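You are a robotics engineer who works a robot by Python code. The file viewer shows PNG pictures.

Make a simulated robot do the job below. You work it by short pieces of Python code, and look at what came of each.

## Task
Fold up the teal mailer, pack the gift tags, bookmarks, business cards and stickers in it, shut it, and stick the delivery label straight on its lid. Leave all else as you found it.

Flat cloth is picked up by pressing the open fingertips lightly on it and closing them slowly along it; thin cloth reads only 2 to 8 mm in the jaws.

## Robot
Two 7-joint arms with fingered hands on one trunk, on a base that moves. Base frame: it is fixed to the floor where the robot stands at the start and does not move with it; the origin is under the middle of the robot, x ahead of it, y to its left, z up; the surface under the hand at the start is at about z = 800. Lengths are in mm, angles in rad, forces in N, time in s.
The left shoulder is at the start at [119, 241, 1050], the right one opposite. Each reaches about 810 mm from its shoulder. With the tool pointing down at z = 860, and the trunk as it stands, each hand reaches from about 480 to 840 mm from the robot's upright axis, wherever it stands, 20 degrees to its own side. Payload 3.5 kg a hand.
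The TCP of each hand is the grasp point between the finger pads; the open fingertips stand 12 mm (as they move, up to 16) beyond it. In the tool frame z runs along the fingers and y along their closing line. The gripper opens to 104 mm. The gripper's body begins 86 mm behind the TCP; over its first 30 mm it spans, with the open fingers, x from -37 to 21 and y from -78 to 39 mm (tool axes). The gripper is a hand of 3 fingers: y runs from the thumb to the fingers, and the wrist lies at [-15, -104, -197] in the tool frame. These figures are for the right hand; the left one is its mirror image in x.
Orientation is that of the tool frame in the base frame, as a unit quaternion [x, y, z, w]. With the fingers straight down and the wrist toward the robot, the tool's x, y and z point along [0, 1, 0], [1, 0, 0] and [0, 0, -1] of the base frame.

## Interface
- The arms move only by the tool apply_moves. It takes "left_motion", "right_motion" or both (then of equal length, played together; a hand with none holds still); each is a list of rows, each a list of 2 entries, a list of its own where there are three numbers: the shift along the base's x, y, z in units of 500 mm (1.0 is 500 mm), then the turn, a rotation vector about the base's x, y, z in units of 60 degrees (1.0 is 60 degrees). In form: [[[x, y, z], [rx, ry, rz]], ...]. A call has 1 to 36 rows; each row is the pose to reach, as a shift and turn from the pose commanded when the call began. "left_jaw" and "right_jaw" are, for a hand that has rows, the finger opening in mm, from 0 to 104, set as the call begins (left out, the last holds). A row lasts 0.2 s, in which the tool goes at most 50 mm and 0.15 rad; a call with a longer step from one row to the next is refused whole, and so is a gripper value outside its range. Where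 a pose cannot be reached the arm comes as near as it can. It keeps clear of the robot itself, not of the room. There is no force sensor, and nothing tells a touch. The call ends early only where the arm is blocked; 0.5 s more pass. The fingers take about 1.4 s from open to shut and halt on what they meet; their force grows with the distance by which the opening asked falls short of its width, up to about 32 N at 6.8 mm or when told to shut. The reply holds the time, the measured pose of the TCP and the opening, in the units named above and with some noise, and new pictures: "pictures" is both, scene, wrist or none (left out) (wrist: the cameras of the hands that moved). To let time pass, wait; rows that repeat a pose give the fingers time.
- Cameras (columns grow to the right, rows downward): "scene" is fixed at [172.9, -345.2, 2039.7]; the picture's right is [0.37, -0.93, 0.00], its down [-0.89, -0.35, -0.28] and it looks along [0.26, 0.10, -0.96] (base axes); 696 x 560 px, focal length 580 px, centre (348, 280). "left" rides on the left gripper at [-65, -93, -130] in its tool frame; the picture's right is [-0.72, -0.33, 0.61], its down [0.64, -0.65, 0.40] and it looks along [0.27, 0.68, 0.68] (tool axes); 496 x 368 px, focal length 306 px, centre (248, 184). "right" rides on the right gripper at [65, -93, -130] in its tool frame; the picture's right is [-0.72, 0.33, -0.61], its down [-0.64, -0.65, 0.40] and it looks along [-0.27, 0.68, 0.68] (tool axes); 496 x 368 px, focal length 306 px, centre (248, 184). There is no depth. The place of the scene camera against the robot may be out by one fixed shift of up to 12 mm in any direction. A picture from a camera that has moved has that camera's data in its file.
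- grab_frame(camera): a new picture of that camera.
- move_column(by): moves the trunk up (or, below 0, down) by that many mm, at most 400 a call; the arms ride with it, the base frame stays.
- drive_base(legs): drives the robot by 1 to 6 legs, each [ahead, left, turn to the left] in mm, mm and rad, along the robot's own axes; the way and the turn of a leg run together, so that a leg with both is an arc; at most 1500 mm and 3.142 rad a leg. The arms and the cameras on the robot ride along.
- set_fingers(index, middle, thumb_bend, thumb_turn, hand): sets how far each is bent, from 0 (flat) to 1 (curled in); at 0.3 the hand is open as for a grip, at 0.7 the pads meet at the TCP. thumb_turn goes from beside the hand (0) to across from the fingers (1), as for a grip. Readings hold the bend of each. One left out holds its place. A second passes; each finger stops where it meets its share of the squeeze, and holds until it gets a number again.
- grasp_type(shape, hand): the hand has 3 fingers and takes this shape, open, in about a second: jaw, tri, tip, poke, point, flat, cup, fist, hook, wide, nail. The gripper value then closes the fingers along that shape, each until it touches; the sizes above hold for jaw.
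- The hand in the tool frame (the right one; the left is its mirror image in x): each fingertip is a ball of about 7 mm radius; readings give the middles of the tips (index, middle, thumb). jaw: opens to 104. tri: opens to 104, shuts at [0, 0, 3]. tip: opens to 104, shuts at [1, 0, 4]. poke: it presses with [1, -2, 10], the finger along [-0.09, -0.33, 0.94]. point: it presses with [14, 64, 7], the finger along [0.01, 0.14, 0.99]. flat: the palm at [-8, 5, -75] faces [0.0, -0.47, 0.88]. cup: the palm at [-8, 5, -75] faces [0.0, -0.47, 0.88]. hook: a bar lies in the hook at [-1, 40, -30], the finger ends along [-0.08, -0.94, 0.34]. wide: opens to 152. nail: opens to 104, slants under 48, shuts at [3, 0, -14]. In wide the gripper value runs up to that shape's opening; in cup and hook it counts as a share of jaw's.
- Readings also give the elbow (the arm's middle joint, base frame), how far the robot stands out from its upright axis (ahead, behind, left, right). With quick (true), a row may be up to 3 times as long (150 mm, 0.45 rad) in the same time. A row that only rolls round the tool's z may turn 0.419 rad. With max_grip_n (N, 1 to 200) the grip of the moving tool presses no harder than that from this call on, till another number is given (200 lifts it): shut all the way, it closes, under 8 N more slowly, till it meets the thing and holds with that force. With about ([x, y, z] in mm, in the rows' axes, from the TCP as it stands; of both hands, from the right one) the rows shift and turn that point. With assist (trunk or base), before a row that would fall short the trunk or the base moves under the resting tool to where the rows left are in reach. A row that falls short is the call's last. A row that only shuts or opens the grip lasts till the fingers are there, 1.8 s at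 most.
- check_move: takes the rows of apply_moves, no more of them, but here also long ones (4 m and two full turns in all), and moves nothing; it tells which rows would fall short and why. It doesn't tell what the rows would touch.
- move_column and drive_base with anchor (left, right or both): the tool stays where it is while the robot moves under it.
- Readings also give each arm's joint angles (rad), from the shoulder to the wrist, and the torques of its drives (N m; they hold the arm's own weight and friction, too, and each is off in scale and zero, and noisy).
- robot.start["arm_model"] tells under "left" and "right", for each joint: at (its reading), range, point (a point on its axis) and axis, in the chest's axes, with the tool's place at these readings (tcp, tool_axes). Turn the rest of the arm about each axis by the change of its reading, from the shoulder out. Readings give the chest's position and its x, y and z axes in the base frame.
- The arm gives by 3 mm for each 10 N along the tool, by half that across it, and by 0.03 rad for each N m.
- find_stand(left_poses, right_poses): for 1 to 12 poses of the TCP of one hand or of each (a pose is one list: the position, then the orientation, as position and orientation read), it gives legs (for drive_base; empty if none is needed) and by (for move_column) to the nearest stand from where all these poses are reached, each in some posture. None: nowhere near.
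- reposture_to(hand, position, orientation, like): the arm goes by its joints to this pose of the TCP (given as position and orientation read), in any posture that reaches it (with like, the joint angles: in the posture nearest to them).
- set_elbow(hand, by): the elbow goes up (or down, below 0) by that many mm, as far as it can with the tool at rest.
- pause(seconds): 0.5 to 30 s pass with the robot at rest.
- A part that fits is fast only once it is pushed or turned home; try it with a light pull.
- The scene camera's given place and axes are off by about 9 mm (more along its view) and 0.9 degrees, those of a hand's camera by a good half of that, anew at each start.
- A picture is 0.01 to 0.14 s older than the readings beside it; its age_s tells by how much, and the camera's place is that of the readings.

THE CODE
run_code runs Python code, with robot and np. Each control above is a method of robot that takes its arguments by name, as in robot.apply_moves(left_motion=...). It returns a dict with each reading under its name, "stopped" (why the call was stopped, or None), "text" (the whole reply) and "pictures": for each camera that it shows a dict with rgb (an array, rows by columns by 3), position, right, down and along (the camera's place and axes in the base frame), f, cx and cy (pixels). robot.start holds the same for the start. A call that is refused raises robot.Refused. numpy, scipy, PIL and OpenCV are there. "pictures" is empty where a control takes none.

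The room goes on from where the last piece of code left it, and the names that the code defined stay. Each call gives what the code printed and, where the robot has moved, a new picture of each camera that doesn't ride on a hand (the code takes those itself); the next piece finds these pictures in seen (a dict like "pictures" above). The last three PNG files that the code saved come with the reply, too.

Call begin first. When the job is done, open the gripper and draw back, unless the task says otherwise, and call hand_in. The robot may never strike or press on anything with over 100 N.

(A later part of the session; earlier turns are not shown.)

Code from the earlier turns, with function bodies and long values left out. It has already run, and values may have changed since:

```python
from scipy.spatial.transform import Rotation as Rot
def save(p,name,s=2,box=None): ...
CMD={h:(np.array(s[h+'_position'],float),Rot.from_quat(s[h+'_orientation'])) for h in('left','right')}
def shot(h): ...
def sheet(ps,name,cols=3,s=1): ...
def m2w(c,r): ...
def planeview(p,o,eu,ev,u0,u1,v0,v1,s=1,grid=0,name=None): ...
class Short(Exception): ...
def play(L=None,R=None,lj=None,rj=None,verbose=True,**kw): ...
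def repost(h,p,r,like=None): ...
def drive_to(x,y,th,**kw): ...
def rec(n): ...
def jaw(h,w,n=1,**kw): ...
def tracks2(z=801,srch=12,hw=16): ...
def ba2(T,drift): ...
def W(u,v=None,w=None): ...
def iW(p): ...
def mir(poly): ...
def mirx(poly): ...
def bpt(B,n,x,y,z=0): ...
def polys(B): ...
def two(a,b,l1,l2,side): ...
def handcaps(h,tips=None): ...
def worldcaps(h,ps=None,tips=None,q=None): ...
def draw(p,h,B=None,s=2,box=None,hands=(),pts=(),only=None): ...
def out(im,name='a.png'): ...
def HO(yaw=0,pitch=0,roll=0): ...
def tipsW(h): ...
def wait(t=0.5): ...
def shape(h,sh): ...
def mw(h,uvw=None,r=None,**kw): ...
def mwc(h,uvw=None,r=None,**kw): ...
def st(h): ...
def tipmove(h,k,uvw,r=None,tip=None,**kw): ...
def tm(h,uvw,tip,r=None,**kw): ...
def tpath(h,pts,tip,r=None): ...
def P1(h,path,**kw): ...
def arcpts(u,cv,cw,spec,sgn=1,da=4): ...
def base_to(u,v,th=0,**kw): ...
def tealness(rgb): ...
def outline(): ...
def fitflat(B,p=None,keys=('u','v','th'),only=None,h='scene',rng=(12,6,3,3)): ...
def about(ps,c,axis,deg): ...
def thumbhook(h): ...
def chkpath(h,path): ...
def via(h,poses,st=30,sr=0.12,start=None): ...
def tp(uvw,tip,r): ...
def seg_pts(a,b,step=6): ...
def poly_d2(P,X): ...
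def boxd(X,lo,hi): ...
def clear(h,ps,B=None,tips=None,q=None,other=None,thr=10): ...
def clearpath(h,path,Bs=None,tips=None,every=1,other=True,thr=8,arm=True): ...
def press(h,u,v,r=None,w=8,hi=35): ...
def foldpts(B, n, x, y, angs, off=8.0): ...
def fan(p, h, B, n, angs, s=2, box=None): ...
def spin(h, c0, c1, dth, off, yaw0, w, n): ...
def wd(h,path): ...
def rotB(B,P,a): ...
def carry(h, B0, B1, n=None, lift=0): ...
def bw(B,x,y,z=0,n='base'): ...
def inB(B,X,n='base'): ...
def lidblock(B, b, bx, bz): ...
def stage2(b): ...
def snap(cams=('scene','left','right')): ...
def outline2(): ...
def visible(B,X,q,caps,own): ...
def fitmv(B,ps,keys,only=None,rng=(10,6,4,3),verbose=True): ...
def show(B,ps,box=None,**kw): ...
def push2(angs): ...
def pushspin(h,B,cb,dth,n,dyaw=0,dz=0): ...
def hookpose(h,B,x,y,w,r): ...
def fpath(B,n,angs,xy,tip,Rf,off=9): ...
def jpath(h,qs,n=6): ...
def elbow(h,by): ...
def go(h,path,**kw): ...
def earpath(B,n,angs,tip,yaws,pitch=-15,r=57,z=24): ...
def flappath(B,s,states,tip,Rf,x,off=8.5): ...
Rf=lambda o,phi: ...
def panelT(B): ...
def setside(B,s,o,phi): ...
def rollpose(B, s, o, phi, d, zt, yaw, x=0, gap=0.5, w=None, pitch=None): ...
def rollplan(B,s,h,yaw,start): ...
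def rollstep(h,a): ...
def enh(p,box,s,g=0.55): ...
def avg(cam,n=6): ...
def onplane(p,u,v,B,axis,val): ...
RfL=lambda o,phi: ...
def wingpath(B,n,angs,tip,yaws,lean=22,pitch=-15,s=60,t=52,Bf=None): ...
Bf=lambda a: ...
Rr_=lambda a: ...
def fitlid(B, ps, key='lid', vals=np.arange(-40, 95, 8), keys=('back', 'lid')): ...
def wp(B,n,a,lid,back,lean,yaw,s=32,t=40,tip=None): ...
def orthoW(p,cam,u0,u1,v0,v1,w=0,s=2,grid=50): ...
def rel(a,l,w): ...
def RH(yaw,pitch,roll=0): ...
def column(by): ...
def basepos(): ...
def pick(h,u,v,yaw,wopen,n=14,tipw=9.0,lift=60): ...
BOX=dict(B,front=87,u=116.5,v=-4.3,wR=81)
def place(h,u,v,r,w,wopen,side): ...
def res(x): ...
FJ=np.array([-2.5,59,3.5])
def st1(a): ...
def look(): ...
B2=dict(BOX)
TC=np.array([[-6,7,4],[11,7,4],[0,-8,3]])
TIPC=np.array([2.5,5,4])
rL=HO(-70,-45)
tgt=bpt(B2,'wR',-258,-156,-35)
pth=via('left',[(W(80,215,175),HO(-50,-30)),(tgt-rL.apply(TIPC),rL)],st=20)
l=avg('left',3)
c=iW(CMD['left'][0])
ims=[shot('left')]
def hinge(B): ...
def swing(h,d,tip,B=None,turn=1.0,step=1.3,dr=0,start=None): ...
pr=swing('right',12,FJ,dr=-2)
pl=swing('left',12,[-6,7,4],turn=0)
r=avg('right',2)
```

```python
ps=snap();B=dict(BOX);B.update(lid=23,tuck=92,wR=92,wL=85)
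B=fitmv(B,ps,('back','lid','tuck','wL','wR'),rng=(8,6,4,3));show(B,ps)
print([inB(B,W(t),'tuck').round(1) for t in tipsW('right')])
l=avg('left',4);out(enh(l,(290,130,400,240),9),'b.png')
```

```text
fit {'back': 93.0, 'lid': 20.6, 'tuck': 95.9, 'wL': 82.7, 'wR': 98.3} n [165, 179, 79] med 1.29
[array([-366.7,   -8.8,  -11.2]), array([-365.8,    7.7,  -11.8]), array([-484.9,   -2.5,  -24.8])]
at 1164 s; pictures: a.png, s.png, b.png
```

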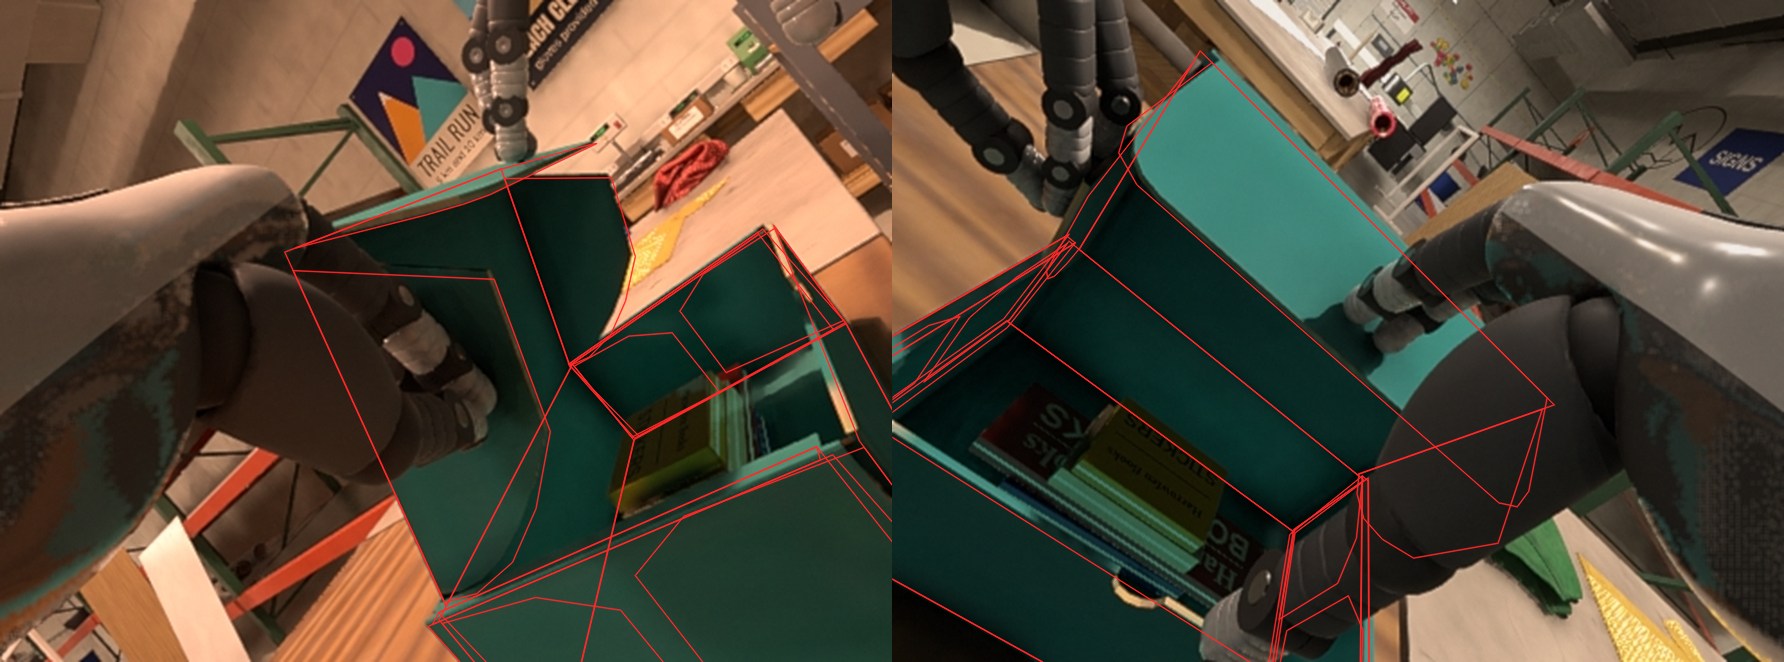

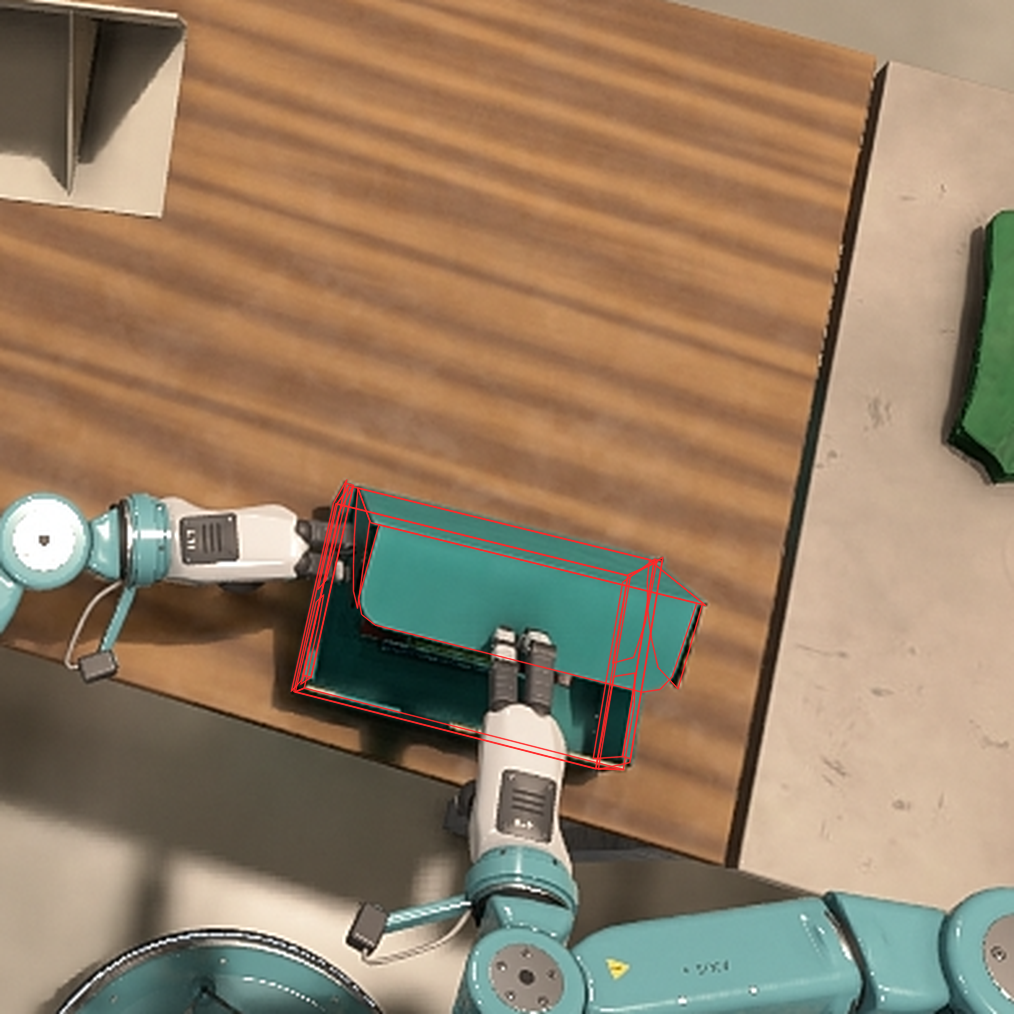

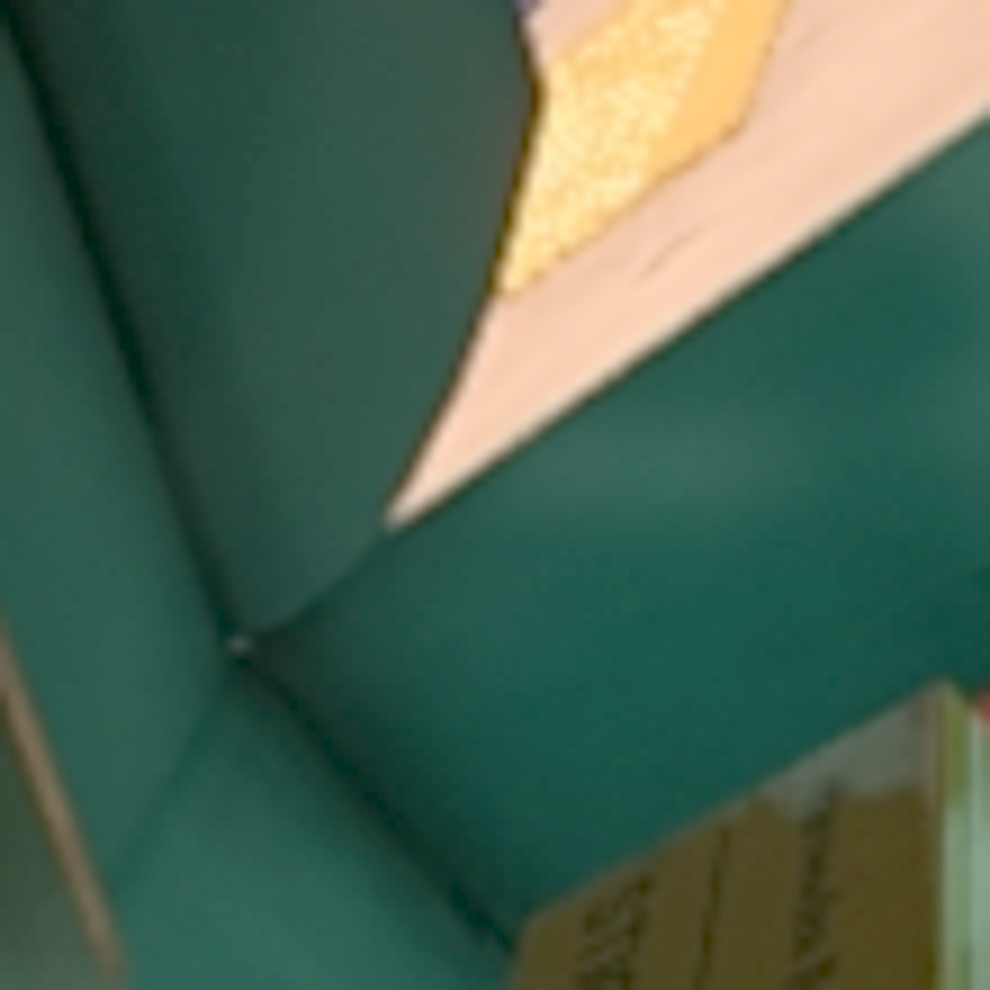

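```python
def jtips(h,o):
    s=1 if h=='right' else -1
    return np.array([[6*s,o/2+7,4.3],[-11*s,o/2+7,4],[0,-o/2-8,3]])
def endpose(h,B,s=10,beta=65,yth=116.75+7-1.0,lat=38,dn=69,out=0,up=0,tau=None):
    Rm,t=panelT(B)['lid'];sg=1 if h=='right' else -1
    xl=-Rm[:,0];d=Rm[:,2];o=sg*Rm[:,1];cor=Rm@np.array([-315,0,0.])+t
    tau=np.radians(tau or B['tuck']);tt=np.cos(tau)*xl+np.sin(tau)*d;nt=np.sin(tau)*xl-np.cos(tau)*d
    b=np.radians(beta);a=-np.sin(b)*xl+np.cos(b)*d;L_=np.hypot(lat,dn)
    y=-(dn*a+lat*o)/L_;z=(lat*a-dn*o)/L_;r=Rot.from_matrix(np.stack([np.cross(y,z),y,z],1))
    mid=cor+s*tt+(7.75+up)*nt+(yth-lat+out)*o
    return (mid-r.apply(jtips(h,L_-15)[1]),r)
for h in('left','right'):
    for a in (0,15,25,40,55):
        B2=dict(BOX);B2.update(lid=a,back=91,tuck=73,wL=91,wR=91);e=endpose(h,B2)
        T=jtips(h,64)
        print(h,a,iW(e[0]),wd(h,[e]),[inB(B2,e[0]+e[1].apply(T[i]),n).round(1).tolist() for i,n in enumerate(['tuck','tuck','wL' if h=='right' else 'wR'])],clear(h,e,B2,T,thr=8))
```

```text
left 0 [158.6 103.9 220.8] (541, 541) [[-341.8, -84.4, -10.1], [-325.0, -84.7, -7.8], [-267.8, -162.1, -8.5]] {('f0tip', 'tuck'): 1.8, ('f1tip', 'lid'): 4.5, ('f1tip', 'tuck'): -0.4, ('thtip', 'wR'): 0.2}
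left 15 [122.9 102.4 207.3] (511, 511) [[-341.8, -84.4, -10.1], [-325.0, -84.7, -7.8], [-267.8, -162.1, -8.5]] {('f0tip', 'tuck'): 1.8, ('f1tip', 'lid'): 4.5, ('f1tip', 'tuck'): -0.4, ('thtip', 'wR'): 0.2}
left 25 [101.6 101.4 193.4] (496, 496) [[-341.8, -84.4, -10.1], [-325.0, -84.7, -7.8], [-267.8, -162.1, -8.5]] {('f0tip', 'tuck'): 1.8, ('f1tip', 'lid'): 4.5, ('f1tip', 'tuck'): -0.4, ('thtip', 'wR'): 0.2}
left 40 [ 75.  100.3 166.1] (482, 482) [[-341.8, -84.4, -10.1], [-325.0, -84.7, -7.8], [-267.8, -162.1, -8.5]] {('f0tip', 'tuck'): 1.8, ('f1tip', 'lid'): 4.5, ('f1tip', 'tuck'): -0.4, ('thtip', 'wR'): 0.2}
left 55 [ 56.4  99.5 132.8] (479, 479) [[-341.8, -84.4, -10.1], [-325.0, -84.7, -7.8], [-267.8, -162.1, -8.5]] {('f0tip', 'tuck'): 1.8, ('f1tip', 'lid'): 4.5, ('f1tip', 'tuck'): -0.4, ('thtip', 'wR'): 0.2}
right 0 [ 167.9 -109.9  220.8] (575, 575) [[-341.8, 84.4, -10.1], [-325.0, 84.7, -7.8], [-267.8, 162.1, -8.5]] {('f0tip', 'tuck'): 1.8, ('f1tip', 'lid'): 4.5, ('f1tip', 'tuck'): -0.4, ('thtip', 'wL'): 0.2}
right 15 [ 132.3 -111.4  207.3] (546, 546) [[-341.8, 84.4, -10.1], [-325.0, 84.7, -7.8], [-267.8, 162.1, -8.5]] {('f0tip', 'tuck'): 1.8, ('f1tip', 'lid'): 4.5, ('f1tip', 'tuck'): -0.4, ('thtip', 'wL'): 0.2}
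right 25 [ 111.  -112.4  193.4] (531, 531) [[-341.8, 84.4, -10.1], [-325.0, 84.7, -7.8], [-267.8, 162.1, -8.5]] {('f0tip', 'tuck'): 1.8, ('f1tip', 'lid'): 4.5, ('f1tip', 'tuck'): -0.4, ('thtip', 'wL'): 0.2}
right 40 [  84.4 -113.5  166.1] (516, 516) [[-341.8, 84.4, -10.1], [-325.0, 84.7, -7.8], [-267.8, 162.1, -8.5]] {('f0tip', 'tuck'): 1.8, ('f1tip', 'lid'): 4.5, ('f1tip', 'tuck'): -0.4, ('thtip', 'wL'): 0.2}
right 55 [  65.7 -114.4  132.8] (513, 513) [[-341.8, 84.4, -10.1], [-325.0, 84.7, -7.8], [-267.8, 162.1, -8.5]] {('f0tip', 'tuck'): 1.8, ('f1tip', 'lid'): 4.5, ('f1tip', 'tuck'): -0.4, ('thtip', 'wL'): 0.2}
at 1164 s; pictures: none, as the robot has not moved
```

```python
pr=swing('right',-9,FJ,dr=2);pl=swing('left',-7,[-6,7,4],turn=0)
play(L=pl,R=pr)
c=iW(CMD['left'][0]);mw('left',c+[0,45,10],st=8,verbose=False)
ps=snap();B=dict(BOX);B.update(lid=16,tuck=85,wR=80,wL=84,back=91)
B=fitmv(B,ps,('back','lid','tuck','wL','wR'),rng=(8,6,4,3))
B3=dict(B);B3['tuck']=73
e1=endpose('left',B3,out=45,up=20);e2=endpose('left',B3,out=18,up=10)
pth=via('left',[e1,e2],st=12,sr=0.08)
clearpath('left',pth,B,tips=jtips('left',64),thr=12)
jaw('left',64);go('left',pth);st('left')
ps=snap();B=fitmv(B,ps,('back','lid','tuck','wL','wR'),rng=(6,4,3));show(B,ps)
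```

```text
left [ 422.8 -407.   951.7] err [ 0.9 -1.3  0.4] roterr [-0.3 -0.1  0.1] w 0.0
right [ 359.9 -541.2 1013.1] err [-1.5 -0.4  1.1] roterr [ 0.1 -0.2  0.1] w 96.8
fit {'back': 91.3, 'lid': 13.9, 'tuck': 89.9, 'wL': 83.1, 'wR': 83.9} n [171, 209, 93] med 1.43
left clear: {'f0tip-wR': (10.6, 0), 'f1tip-tuck': (11.7, 8)}
left [ 431.8 -407.6 1019. ] err [ 2.5 -1.1  0.6] roterr [ 0.3 -0.1 -0.1] w 66.1
   q [0.829, 0.538, -0.557, 1.192, 2.431, -1.255, -1.363] elbow [-142.8  390.   220.6]
left W [126.5 119.1 219. ] err [ 2.4 -1.4  0.6] tips [[126.7, 96.9, 251.7], [143.9, 97.8, 249.6], [119.5, 136.3, 183.2]] w 66.1
fit {'back': 91.5, 'lid': 13.9, 'tuck': 90.2, 'wL': 82.2, 'wR': 84.0} n [148, 131, 92] med 1.47
at 1175 s; pictures: scene, a.png, s.png
```

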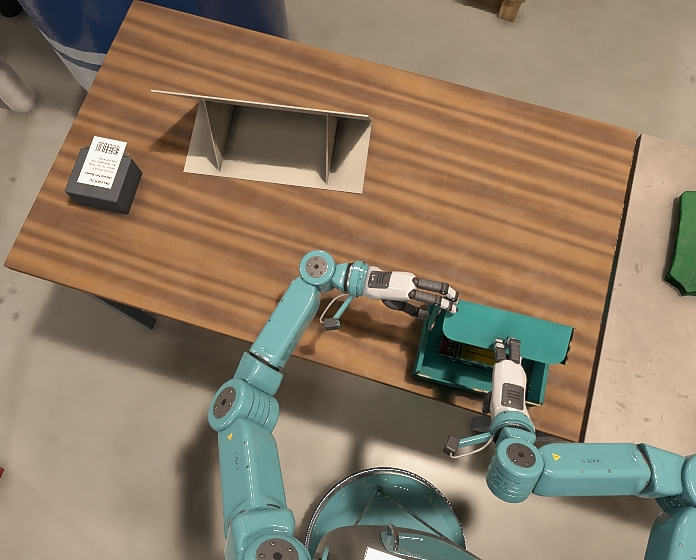

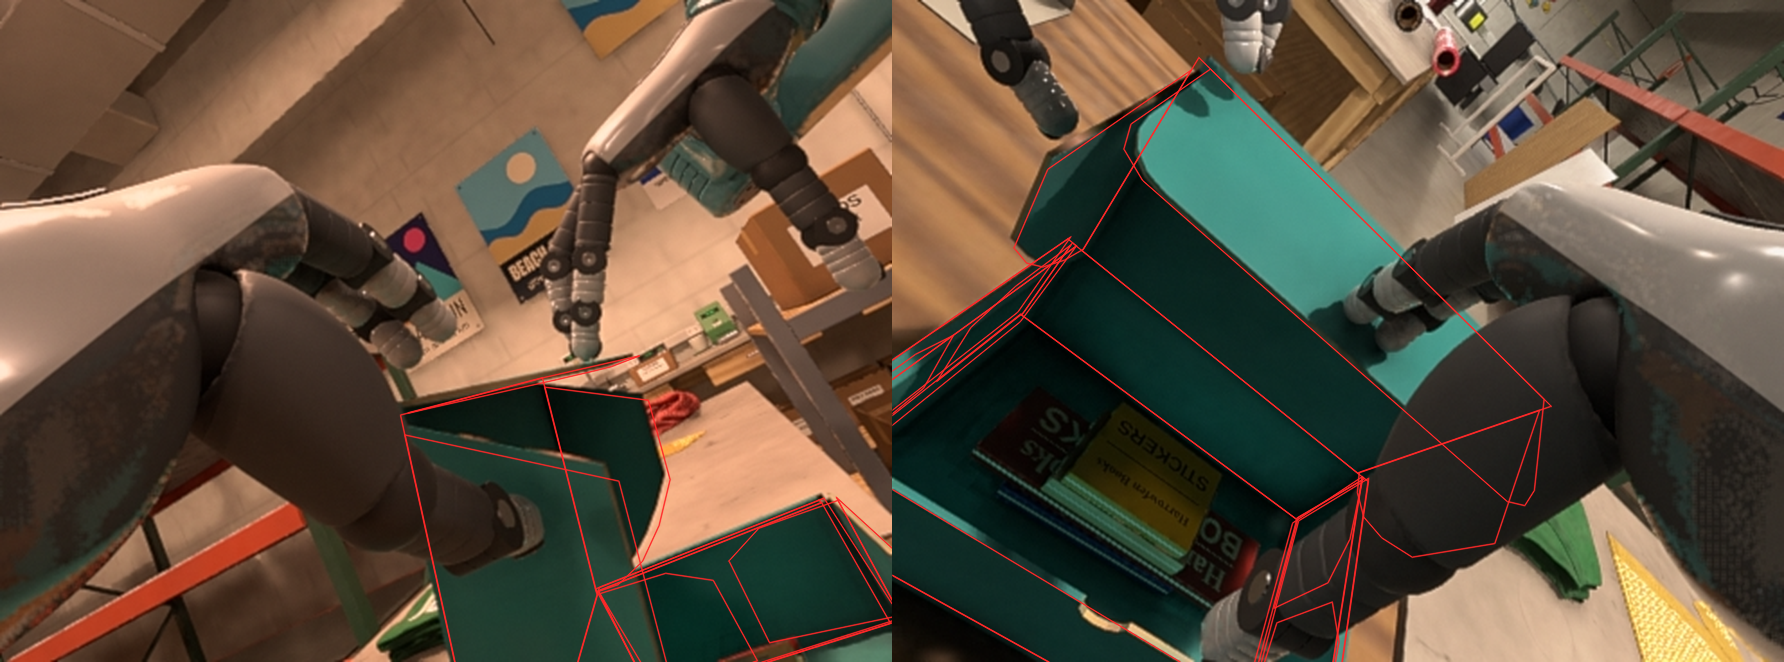

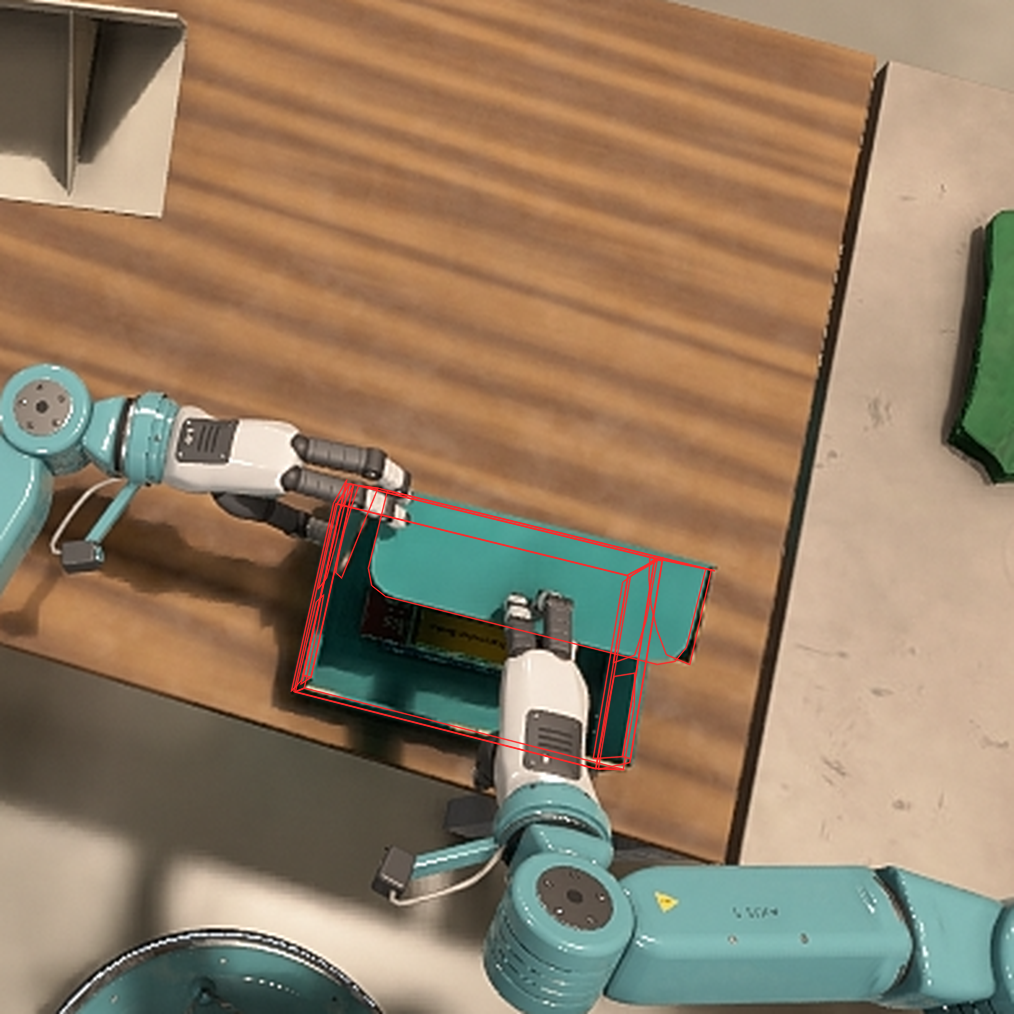

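```python
B3=dict(B);B3['tuck']=76
go('left',via('left',[endpose('left',B3,out=4,up=8),endpose('left',B3,out=0,up=1.5)],st=3));st('left')
c=iW(CMD['right'][0]);mw('right',c+[0,0,22],st=3,verbose=False);mw('right',c+[-25,-20,45],st=12,verbose=False);st('right')
ps=snap();B3.update(wR=91);B=fitmv(B3,ps,('back','lid','tuck','wL','wR'),rng=(8,6,4,3));show(B,ps)
```

```text
left [ 430.8 -424.1 1009.5] err [0.5 0.5 0.5] roterr [-0.   0.  -0.1] w 63.4
   q [0.81, 0.504, -0.562, 1.201, 2.41, -1.229, -1.377] elbow [-143.2  382.   212. ]
left W [123.8 102.8 209.5] err [0.6 0.4 0.5] tips [[123.9, 80.7, 242.3], [141.2, 81.7, 240.2], [117.2, 120.2, 173.9]] w 63.4
right W [ 14.9 -24.5 256.5] err [-2.3  1.2 -0.5] tips [[72.6, -15.7, 268.1], [73.7, -33.0, 267.8], [-42.7, -27.1, 239.9]] w 96.7
fit {'back': 94.8, 'lid': 8.8, 'tuck': 78.1, 'wL': 83.7, 'wR': 97.2} n [111, 131, 98] med 1.36
at 1182 s; pictures: scene, a.png, s.png
```

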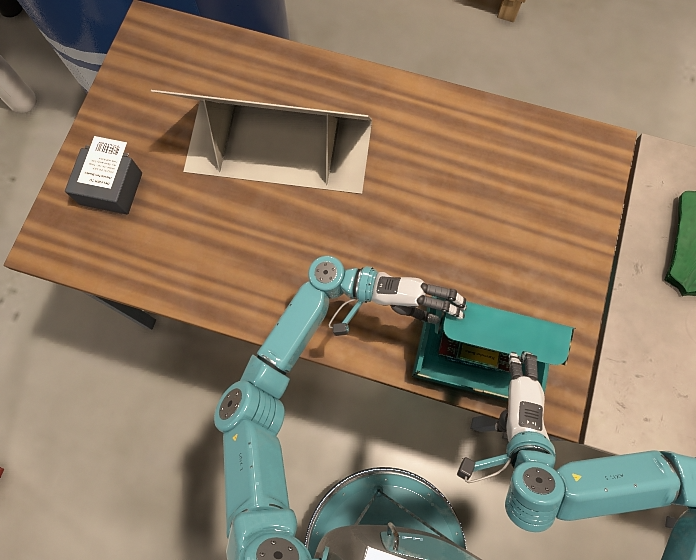

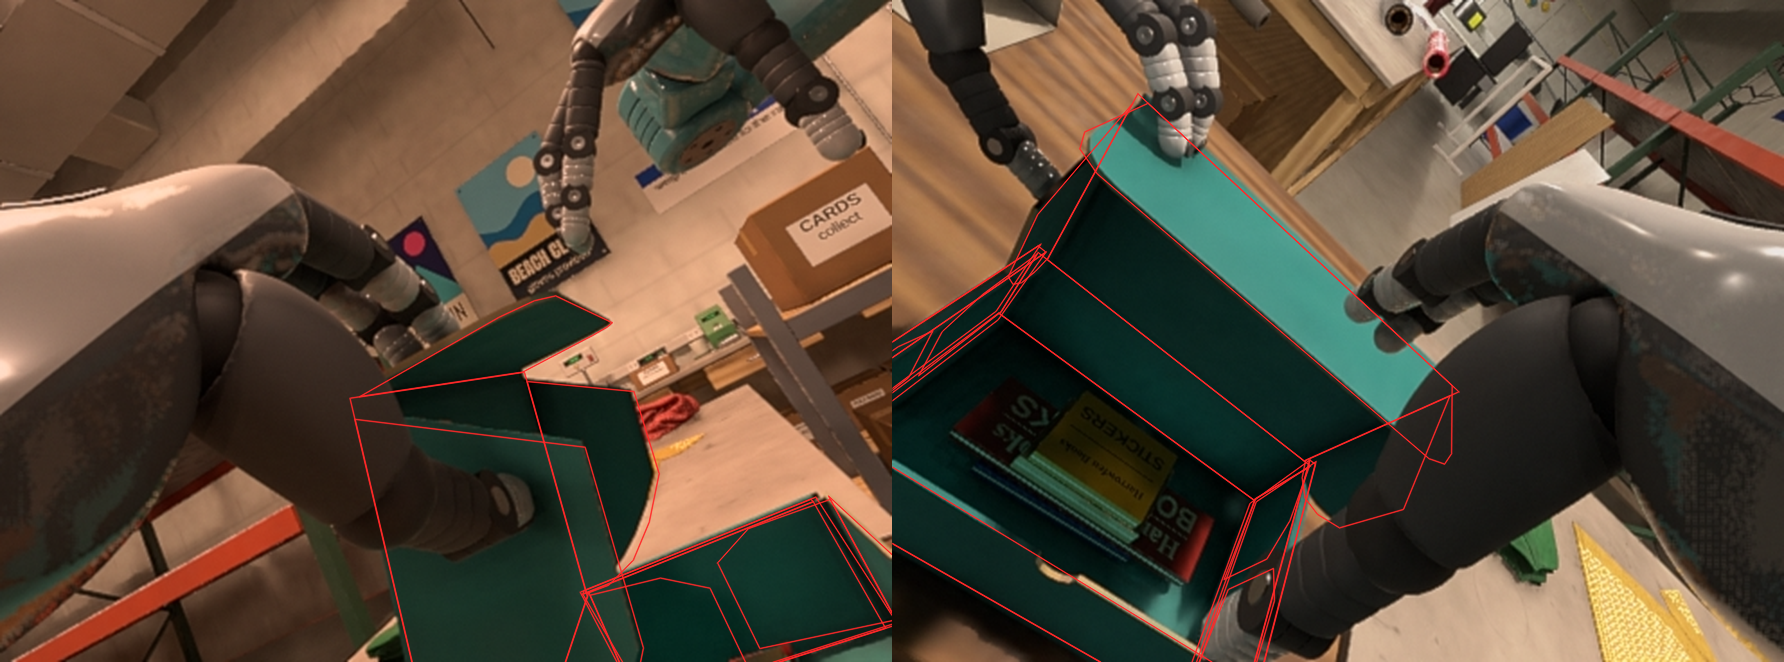

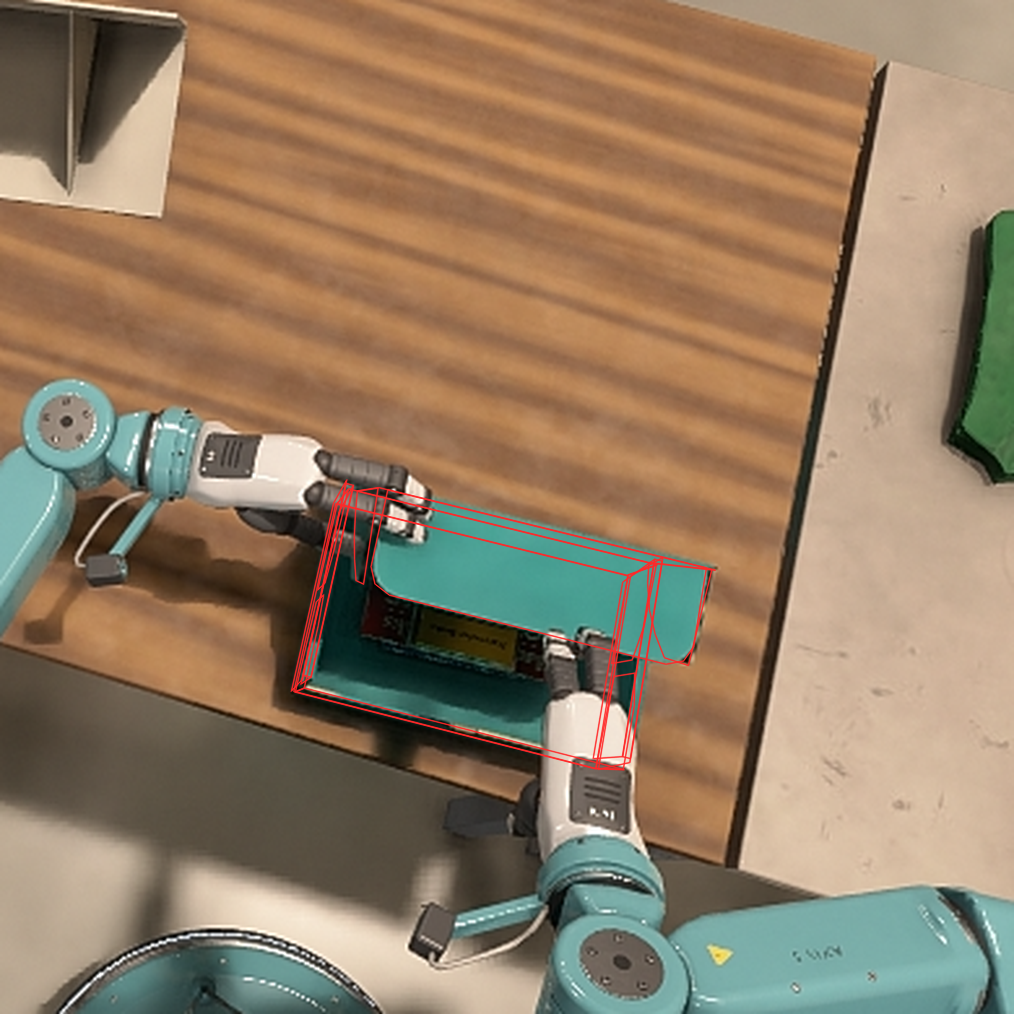

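```python
B3=dict(BOX);B3.update(back=91.5,lid=13.6,tuck=76,wL=84,wR=95)
pth=via('right',[(W(20,-150,260),HO(15,-15)),(W(50,-215,210),HO(45,-30)),(W(100,-190,205),HO(70,-45)),endpose('right',B3,out=45,up=20),endpose('right',B3,out=18,up=10)],st=20,sr=0.1)
print(wd('right',pth));clearpath('right',pth,B3,tips=jtips('right',64),thr=15)
go('right',pth,rj=64);st('right')
ps=snap();B=fitmv(B3,ps,('back','lid','tuck','wL','wR'),rng=(8,6,4,3));show(B,ps)
```

```text
(219, 550)
right clear: {'f1tip-tuck': (9.6, 25), 'f1tip-lid': (12.2, 25), 'f0tip-tuck': (12.7, 25), 'thtip-wL': (12.7, 25)}
right hand would fall short: row 4, 5, 6, 7, 8, 9, 10, 11, 12, 13, 14, 15 (row 4: joint 4 at its end (1 is at the shoulder); short by 7.0 mm and 0.017 rad; another posture of the arm reaches the last pose; with assist the robot looks for a place from which the rows are in reach)
right fingertips at 
Traceback (most recent call last):
  File "code213", line 4, in <module>
    go('right',pth,rj=64);st('right')
    ~~^^^^^^^^^^^^^^^^^^^
  File "code91", line 7, in go
    if not chkpath(h,path): raise Short()
                            ^^^^^^^^^^^^^
Short
at 1184 s; pictures: scene
```

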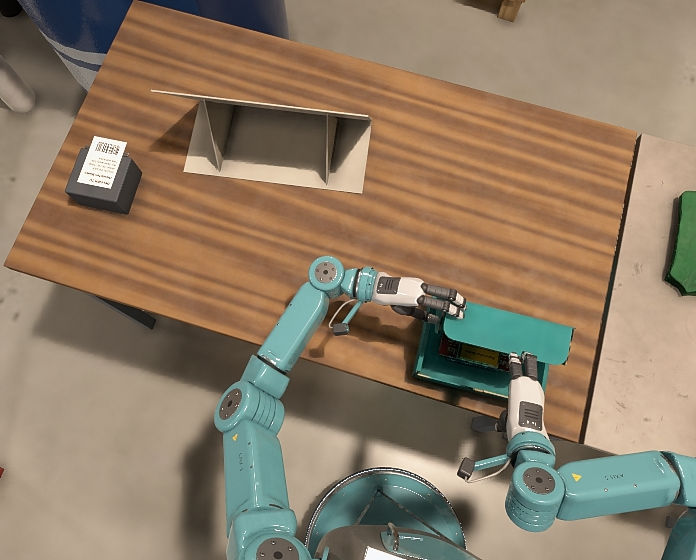

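```python
pth=via('right',[(W(50,-90,275),HO(15,-12)),(W(85,-190,255),HO(35,-18)),(W(100,-205,210),HO(55,-30)),(W(115,-185,205),HO(72,-45)),endpose('right',B3,out=45,up=20),endpose('right',B3,out=18,up=10)],st=20,sr=0.1)
print(wd('right',pth));clearpath('right',pth,B3,tips=jtips('right',100),thr=15)
go('right',pth,rj=64);st('right')
ps=snap();B=fitmv(B3,ps,('back','lid','tuck','wL','wR'),rng=(8,6,4,3));show(B,ps)
```

```text
(268, 550)
right clear: {}
right [ 464.9 -650.2 1018.1] err [-0.9  3.7  0.3] roterr [-0.2 -0.2  0. ] w 64.9
   q [0.97, 0.478, -0.592, 0.901, 2.443, -1.501, -1.417] elbow [-118.  -355.6  247.2]
right W [ 133.4 -125.7  218.1] err [-0.5  3.7  0.3] tips [[132.1, -103.3, 250.6], [148.8, -101.5, 248.0], [127.8, -142.5, 181.9]] w 64.9
fit {'back': 95.2, 'lid': 8.4, 'tuck': 78.5, 'wL': 81.2, 'wR': 95.4} n [154, 134, 107] med 0.99
at 1192 s; pictures: scene, a.png, s.png
```

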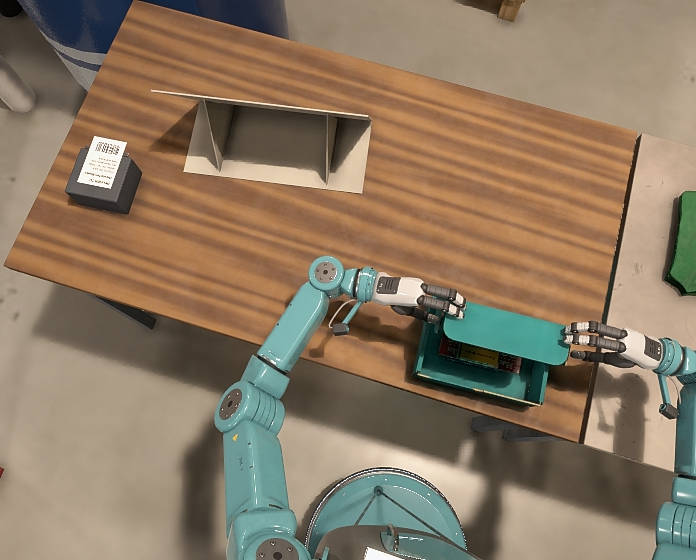

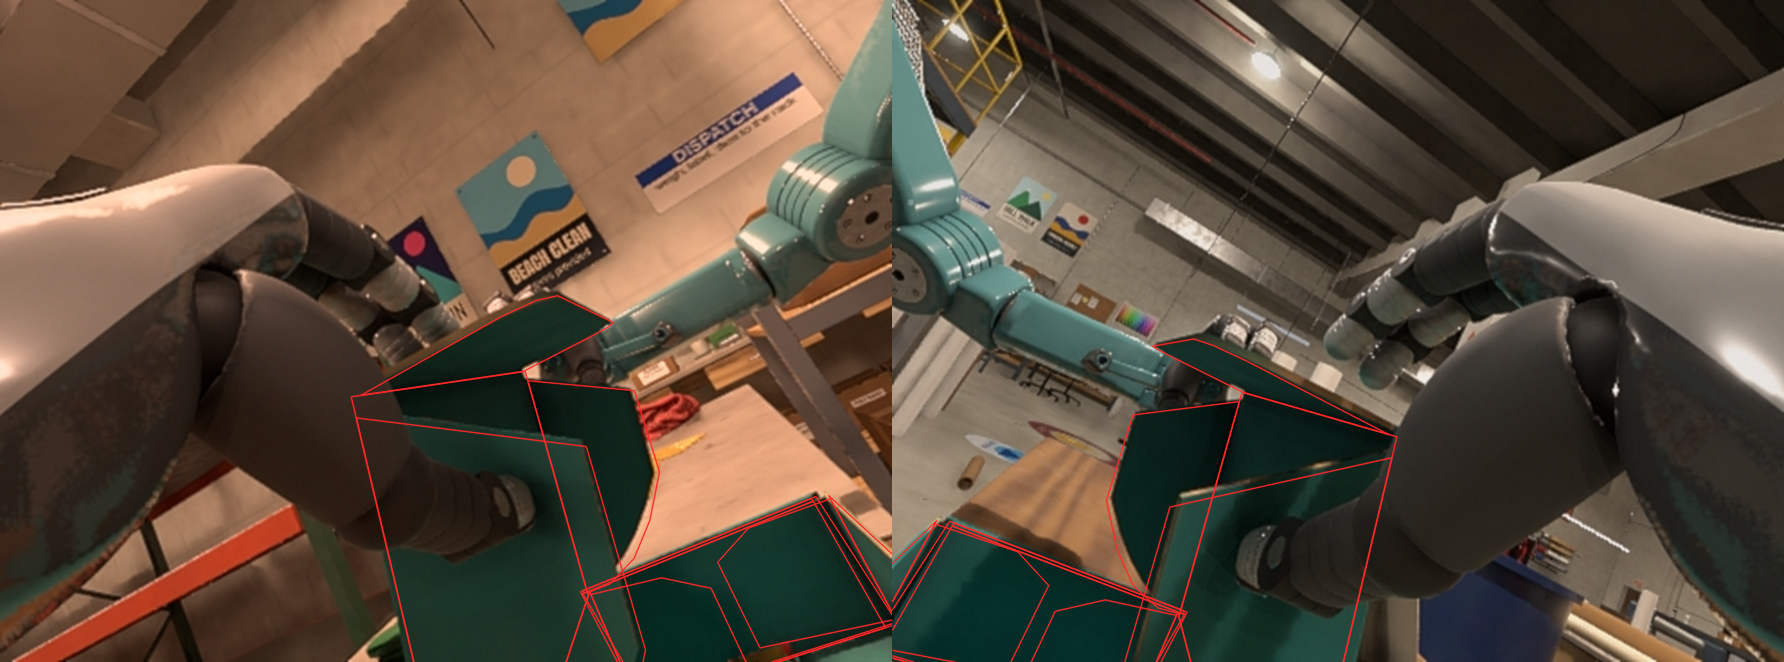

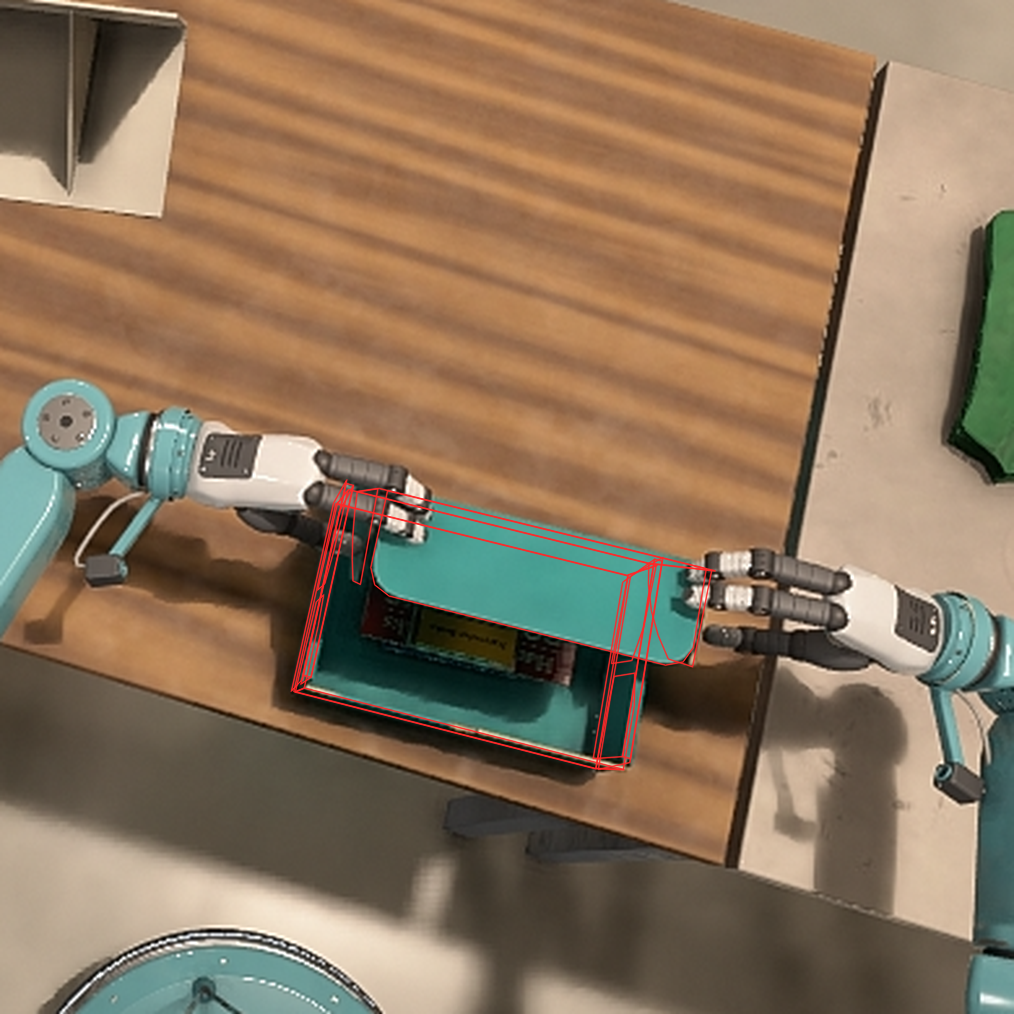

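```python
go('right',via('right',[endpose('right',B3,out=4,up=8),endpose('right',B3,out=0,up=1.5)],st=3));st('right')
BH=dict(BOX);BH['back']=92.5
pr=swing('right',16,[0,0,0],BH,dr=-0.5);pl=swing('left',16,[0,0,0],BH,dr=-0.5)
assert chkpath('right',pr) and chkpath('left',pl)
play(L=pl,R=pr)
B3.update(back=93,lid=28,wL=93,wR=95,tuck=79)
ps=snap();B=fitmv(B3,ps,('back','lid','tuck','wL','wR'),rng=(8,6,4,3));show(B,ps)
```

```text
right [ 464.6 -636.5 1009.8] err [ 1.4 -0.5  0.5] roterr [-0.2 -0.2  0.2] w 64.7
   q [0.96, 0.447, -0.593, 0.895, 2.426, -1.48, -1.435] elbow [-113.6 -347.5  236.3]
right W [ 134.5 -112.   209.8] err [ 1.3 -0.6  0.5] tips [[133.2, -89.7, 242.3], [150.2, -88.7, 241.3], [128.1, -129.2, 174.2]] w 64.7
left [ 397.3 -429.1  985.6] err [-0.3  0.5  0.4] roterr [-0.  -0.1  0.1] w 55.2
right [ 429.7 -639.   986.4] err [-0.7  2.   0.7] roterr [ 0.  -0.1 -0.2] w 64.4
fit {'back': 94.3, 'lid': 26.0, 'tuck': 79.4, 'wL': 104.1, 'wR': 92.3} n [143, 145, 141] med 1.23
at 1198 s; pictures: scene, a.png, s.png
```

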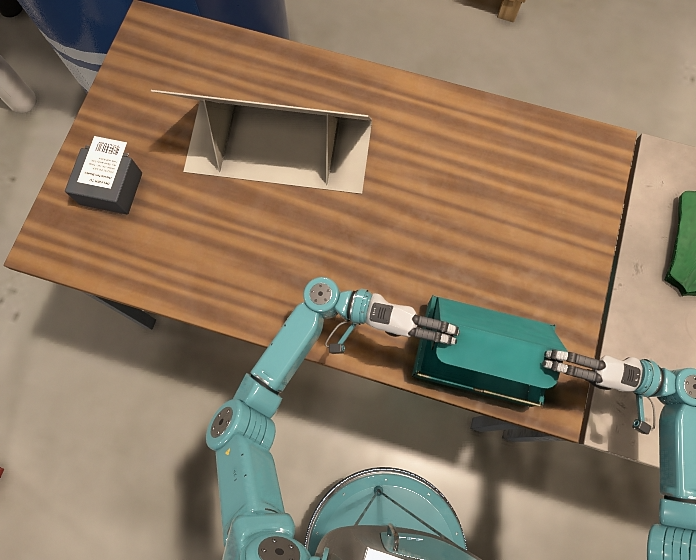

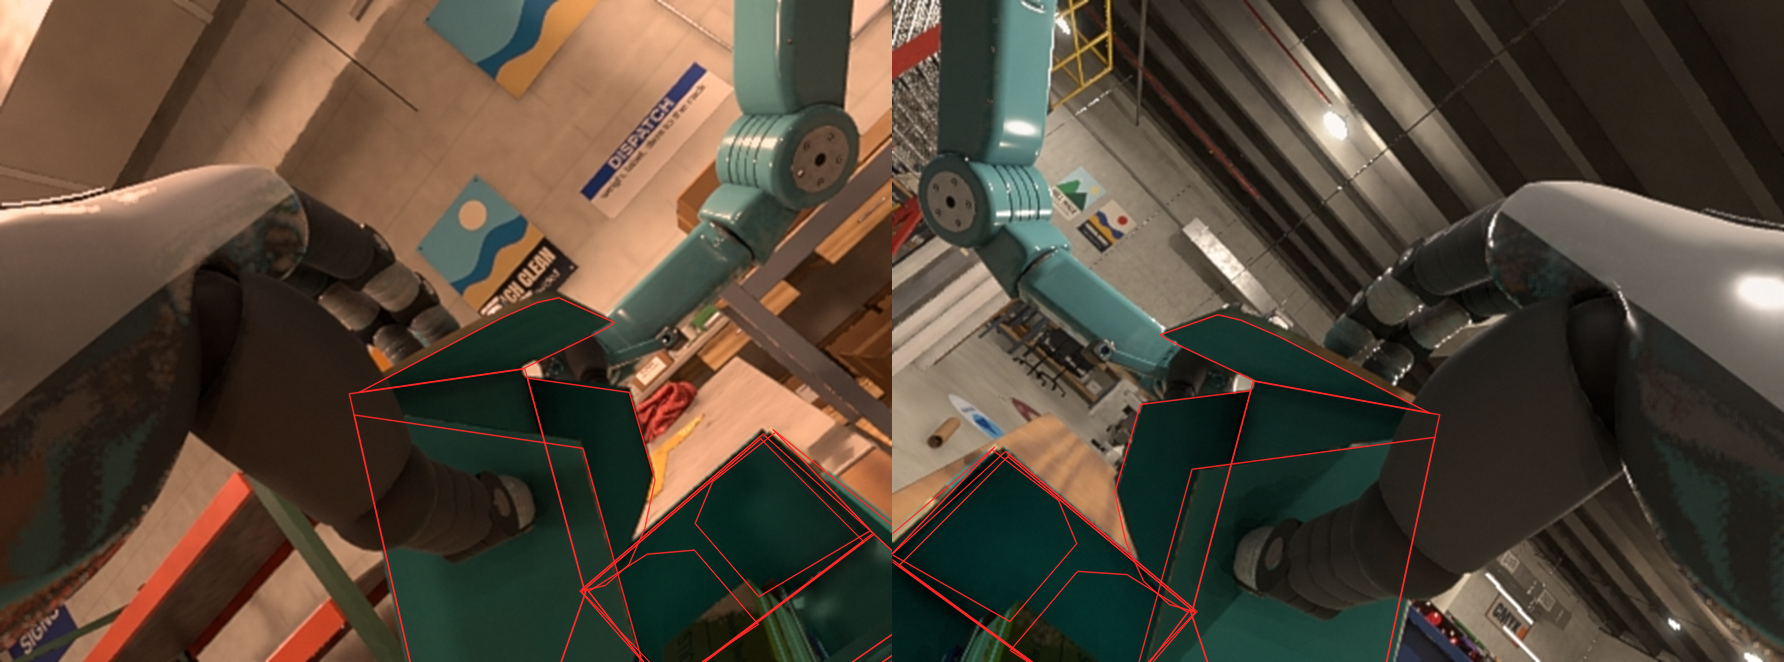

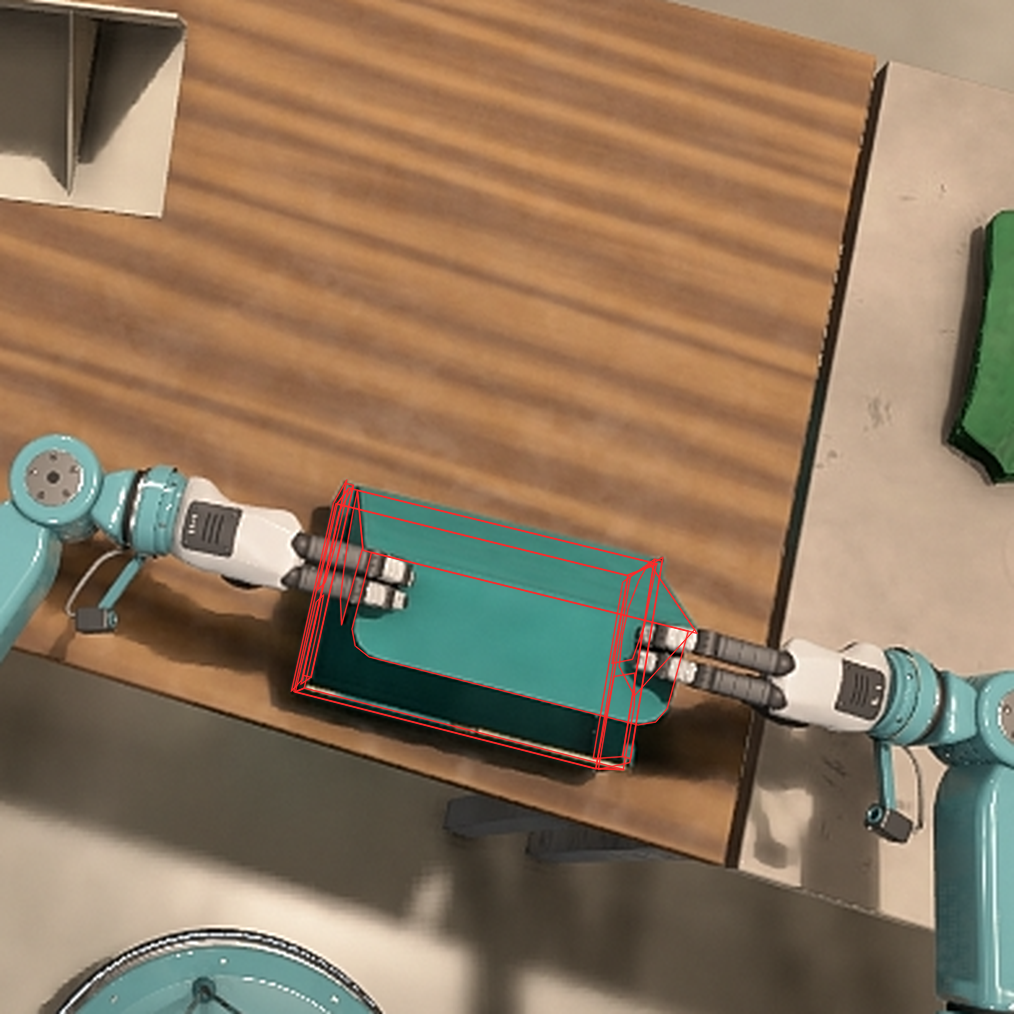

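```python
c=iW(CMD['right'][0]);mw('right',c+[0,-3,0],st=3,verbose=False)
BH['back']=93.5
pr=swing('right',24,[0,0,0],BH,dr=0.5);pl=swing('left',24,[0,0,0],BH,dr=0.5)
assert chkpath('right',pr) and chkpath('left',pl)
play(L=pl,R=pr);st('left');st('right')
B3.update(back=94,lid=50,wL=95,wR=93,tuck=79)
ps=snap();B=fitmv(B3,ps,('u','v','th','back','lid','tuck'),rng=(8,6,4,3));show(B,ps)
```

```text
left [ 362.2 -433.8  935.7] err [-0.4  1.1 -0.4] roterr [-0.1 -0.  -0.1] w 55.2
right [ 395.5 -648.3  937.2] err [0.  1.1 0.5] roterr [-0.3 -0.3 -0.2] w 64.2
left W [ 54.5 100.5 135.7] err [-0.3  1.1 -0.4] tips [[35.5, 79.7, 158.1], [49.6, 79.1, 167.2], [70.4, 114.8, 109.3]] w 55.2
right W [  64.6 -116.3  137.2] err [0.1 1.1 0.5] tips [[42.5, -94.8, 161.8], [55.2, -94.5, 170.6], [83.3, -133.1, 106.2]] w 64.2
fit {'u': 142.8, 'v': -6.7, 'th': 182.5, 'back': 115.1, 'lid': 25.9, 'tuck': 80.0} n [56, 102, 90] med 1.07
at 1203 s; pictures: scene, a.png, s.png
```

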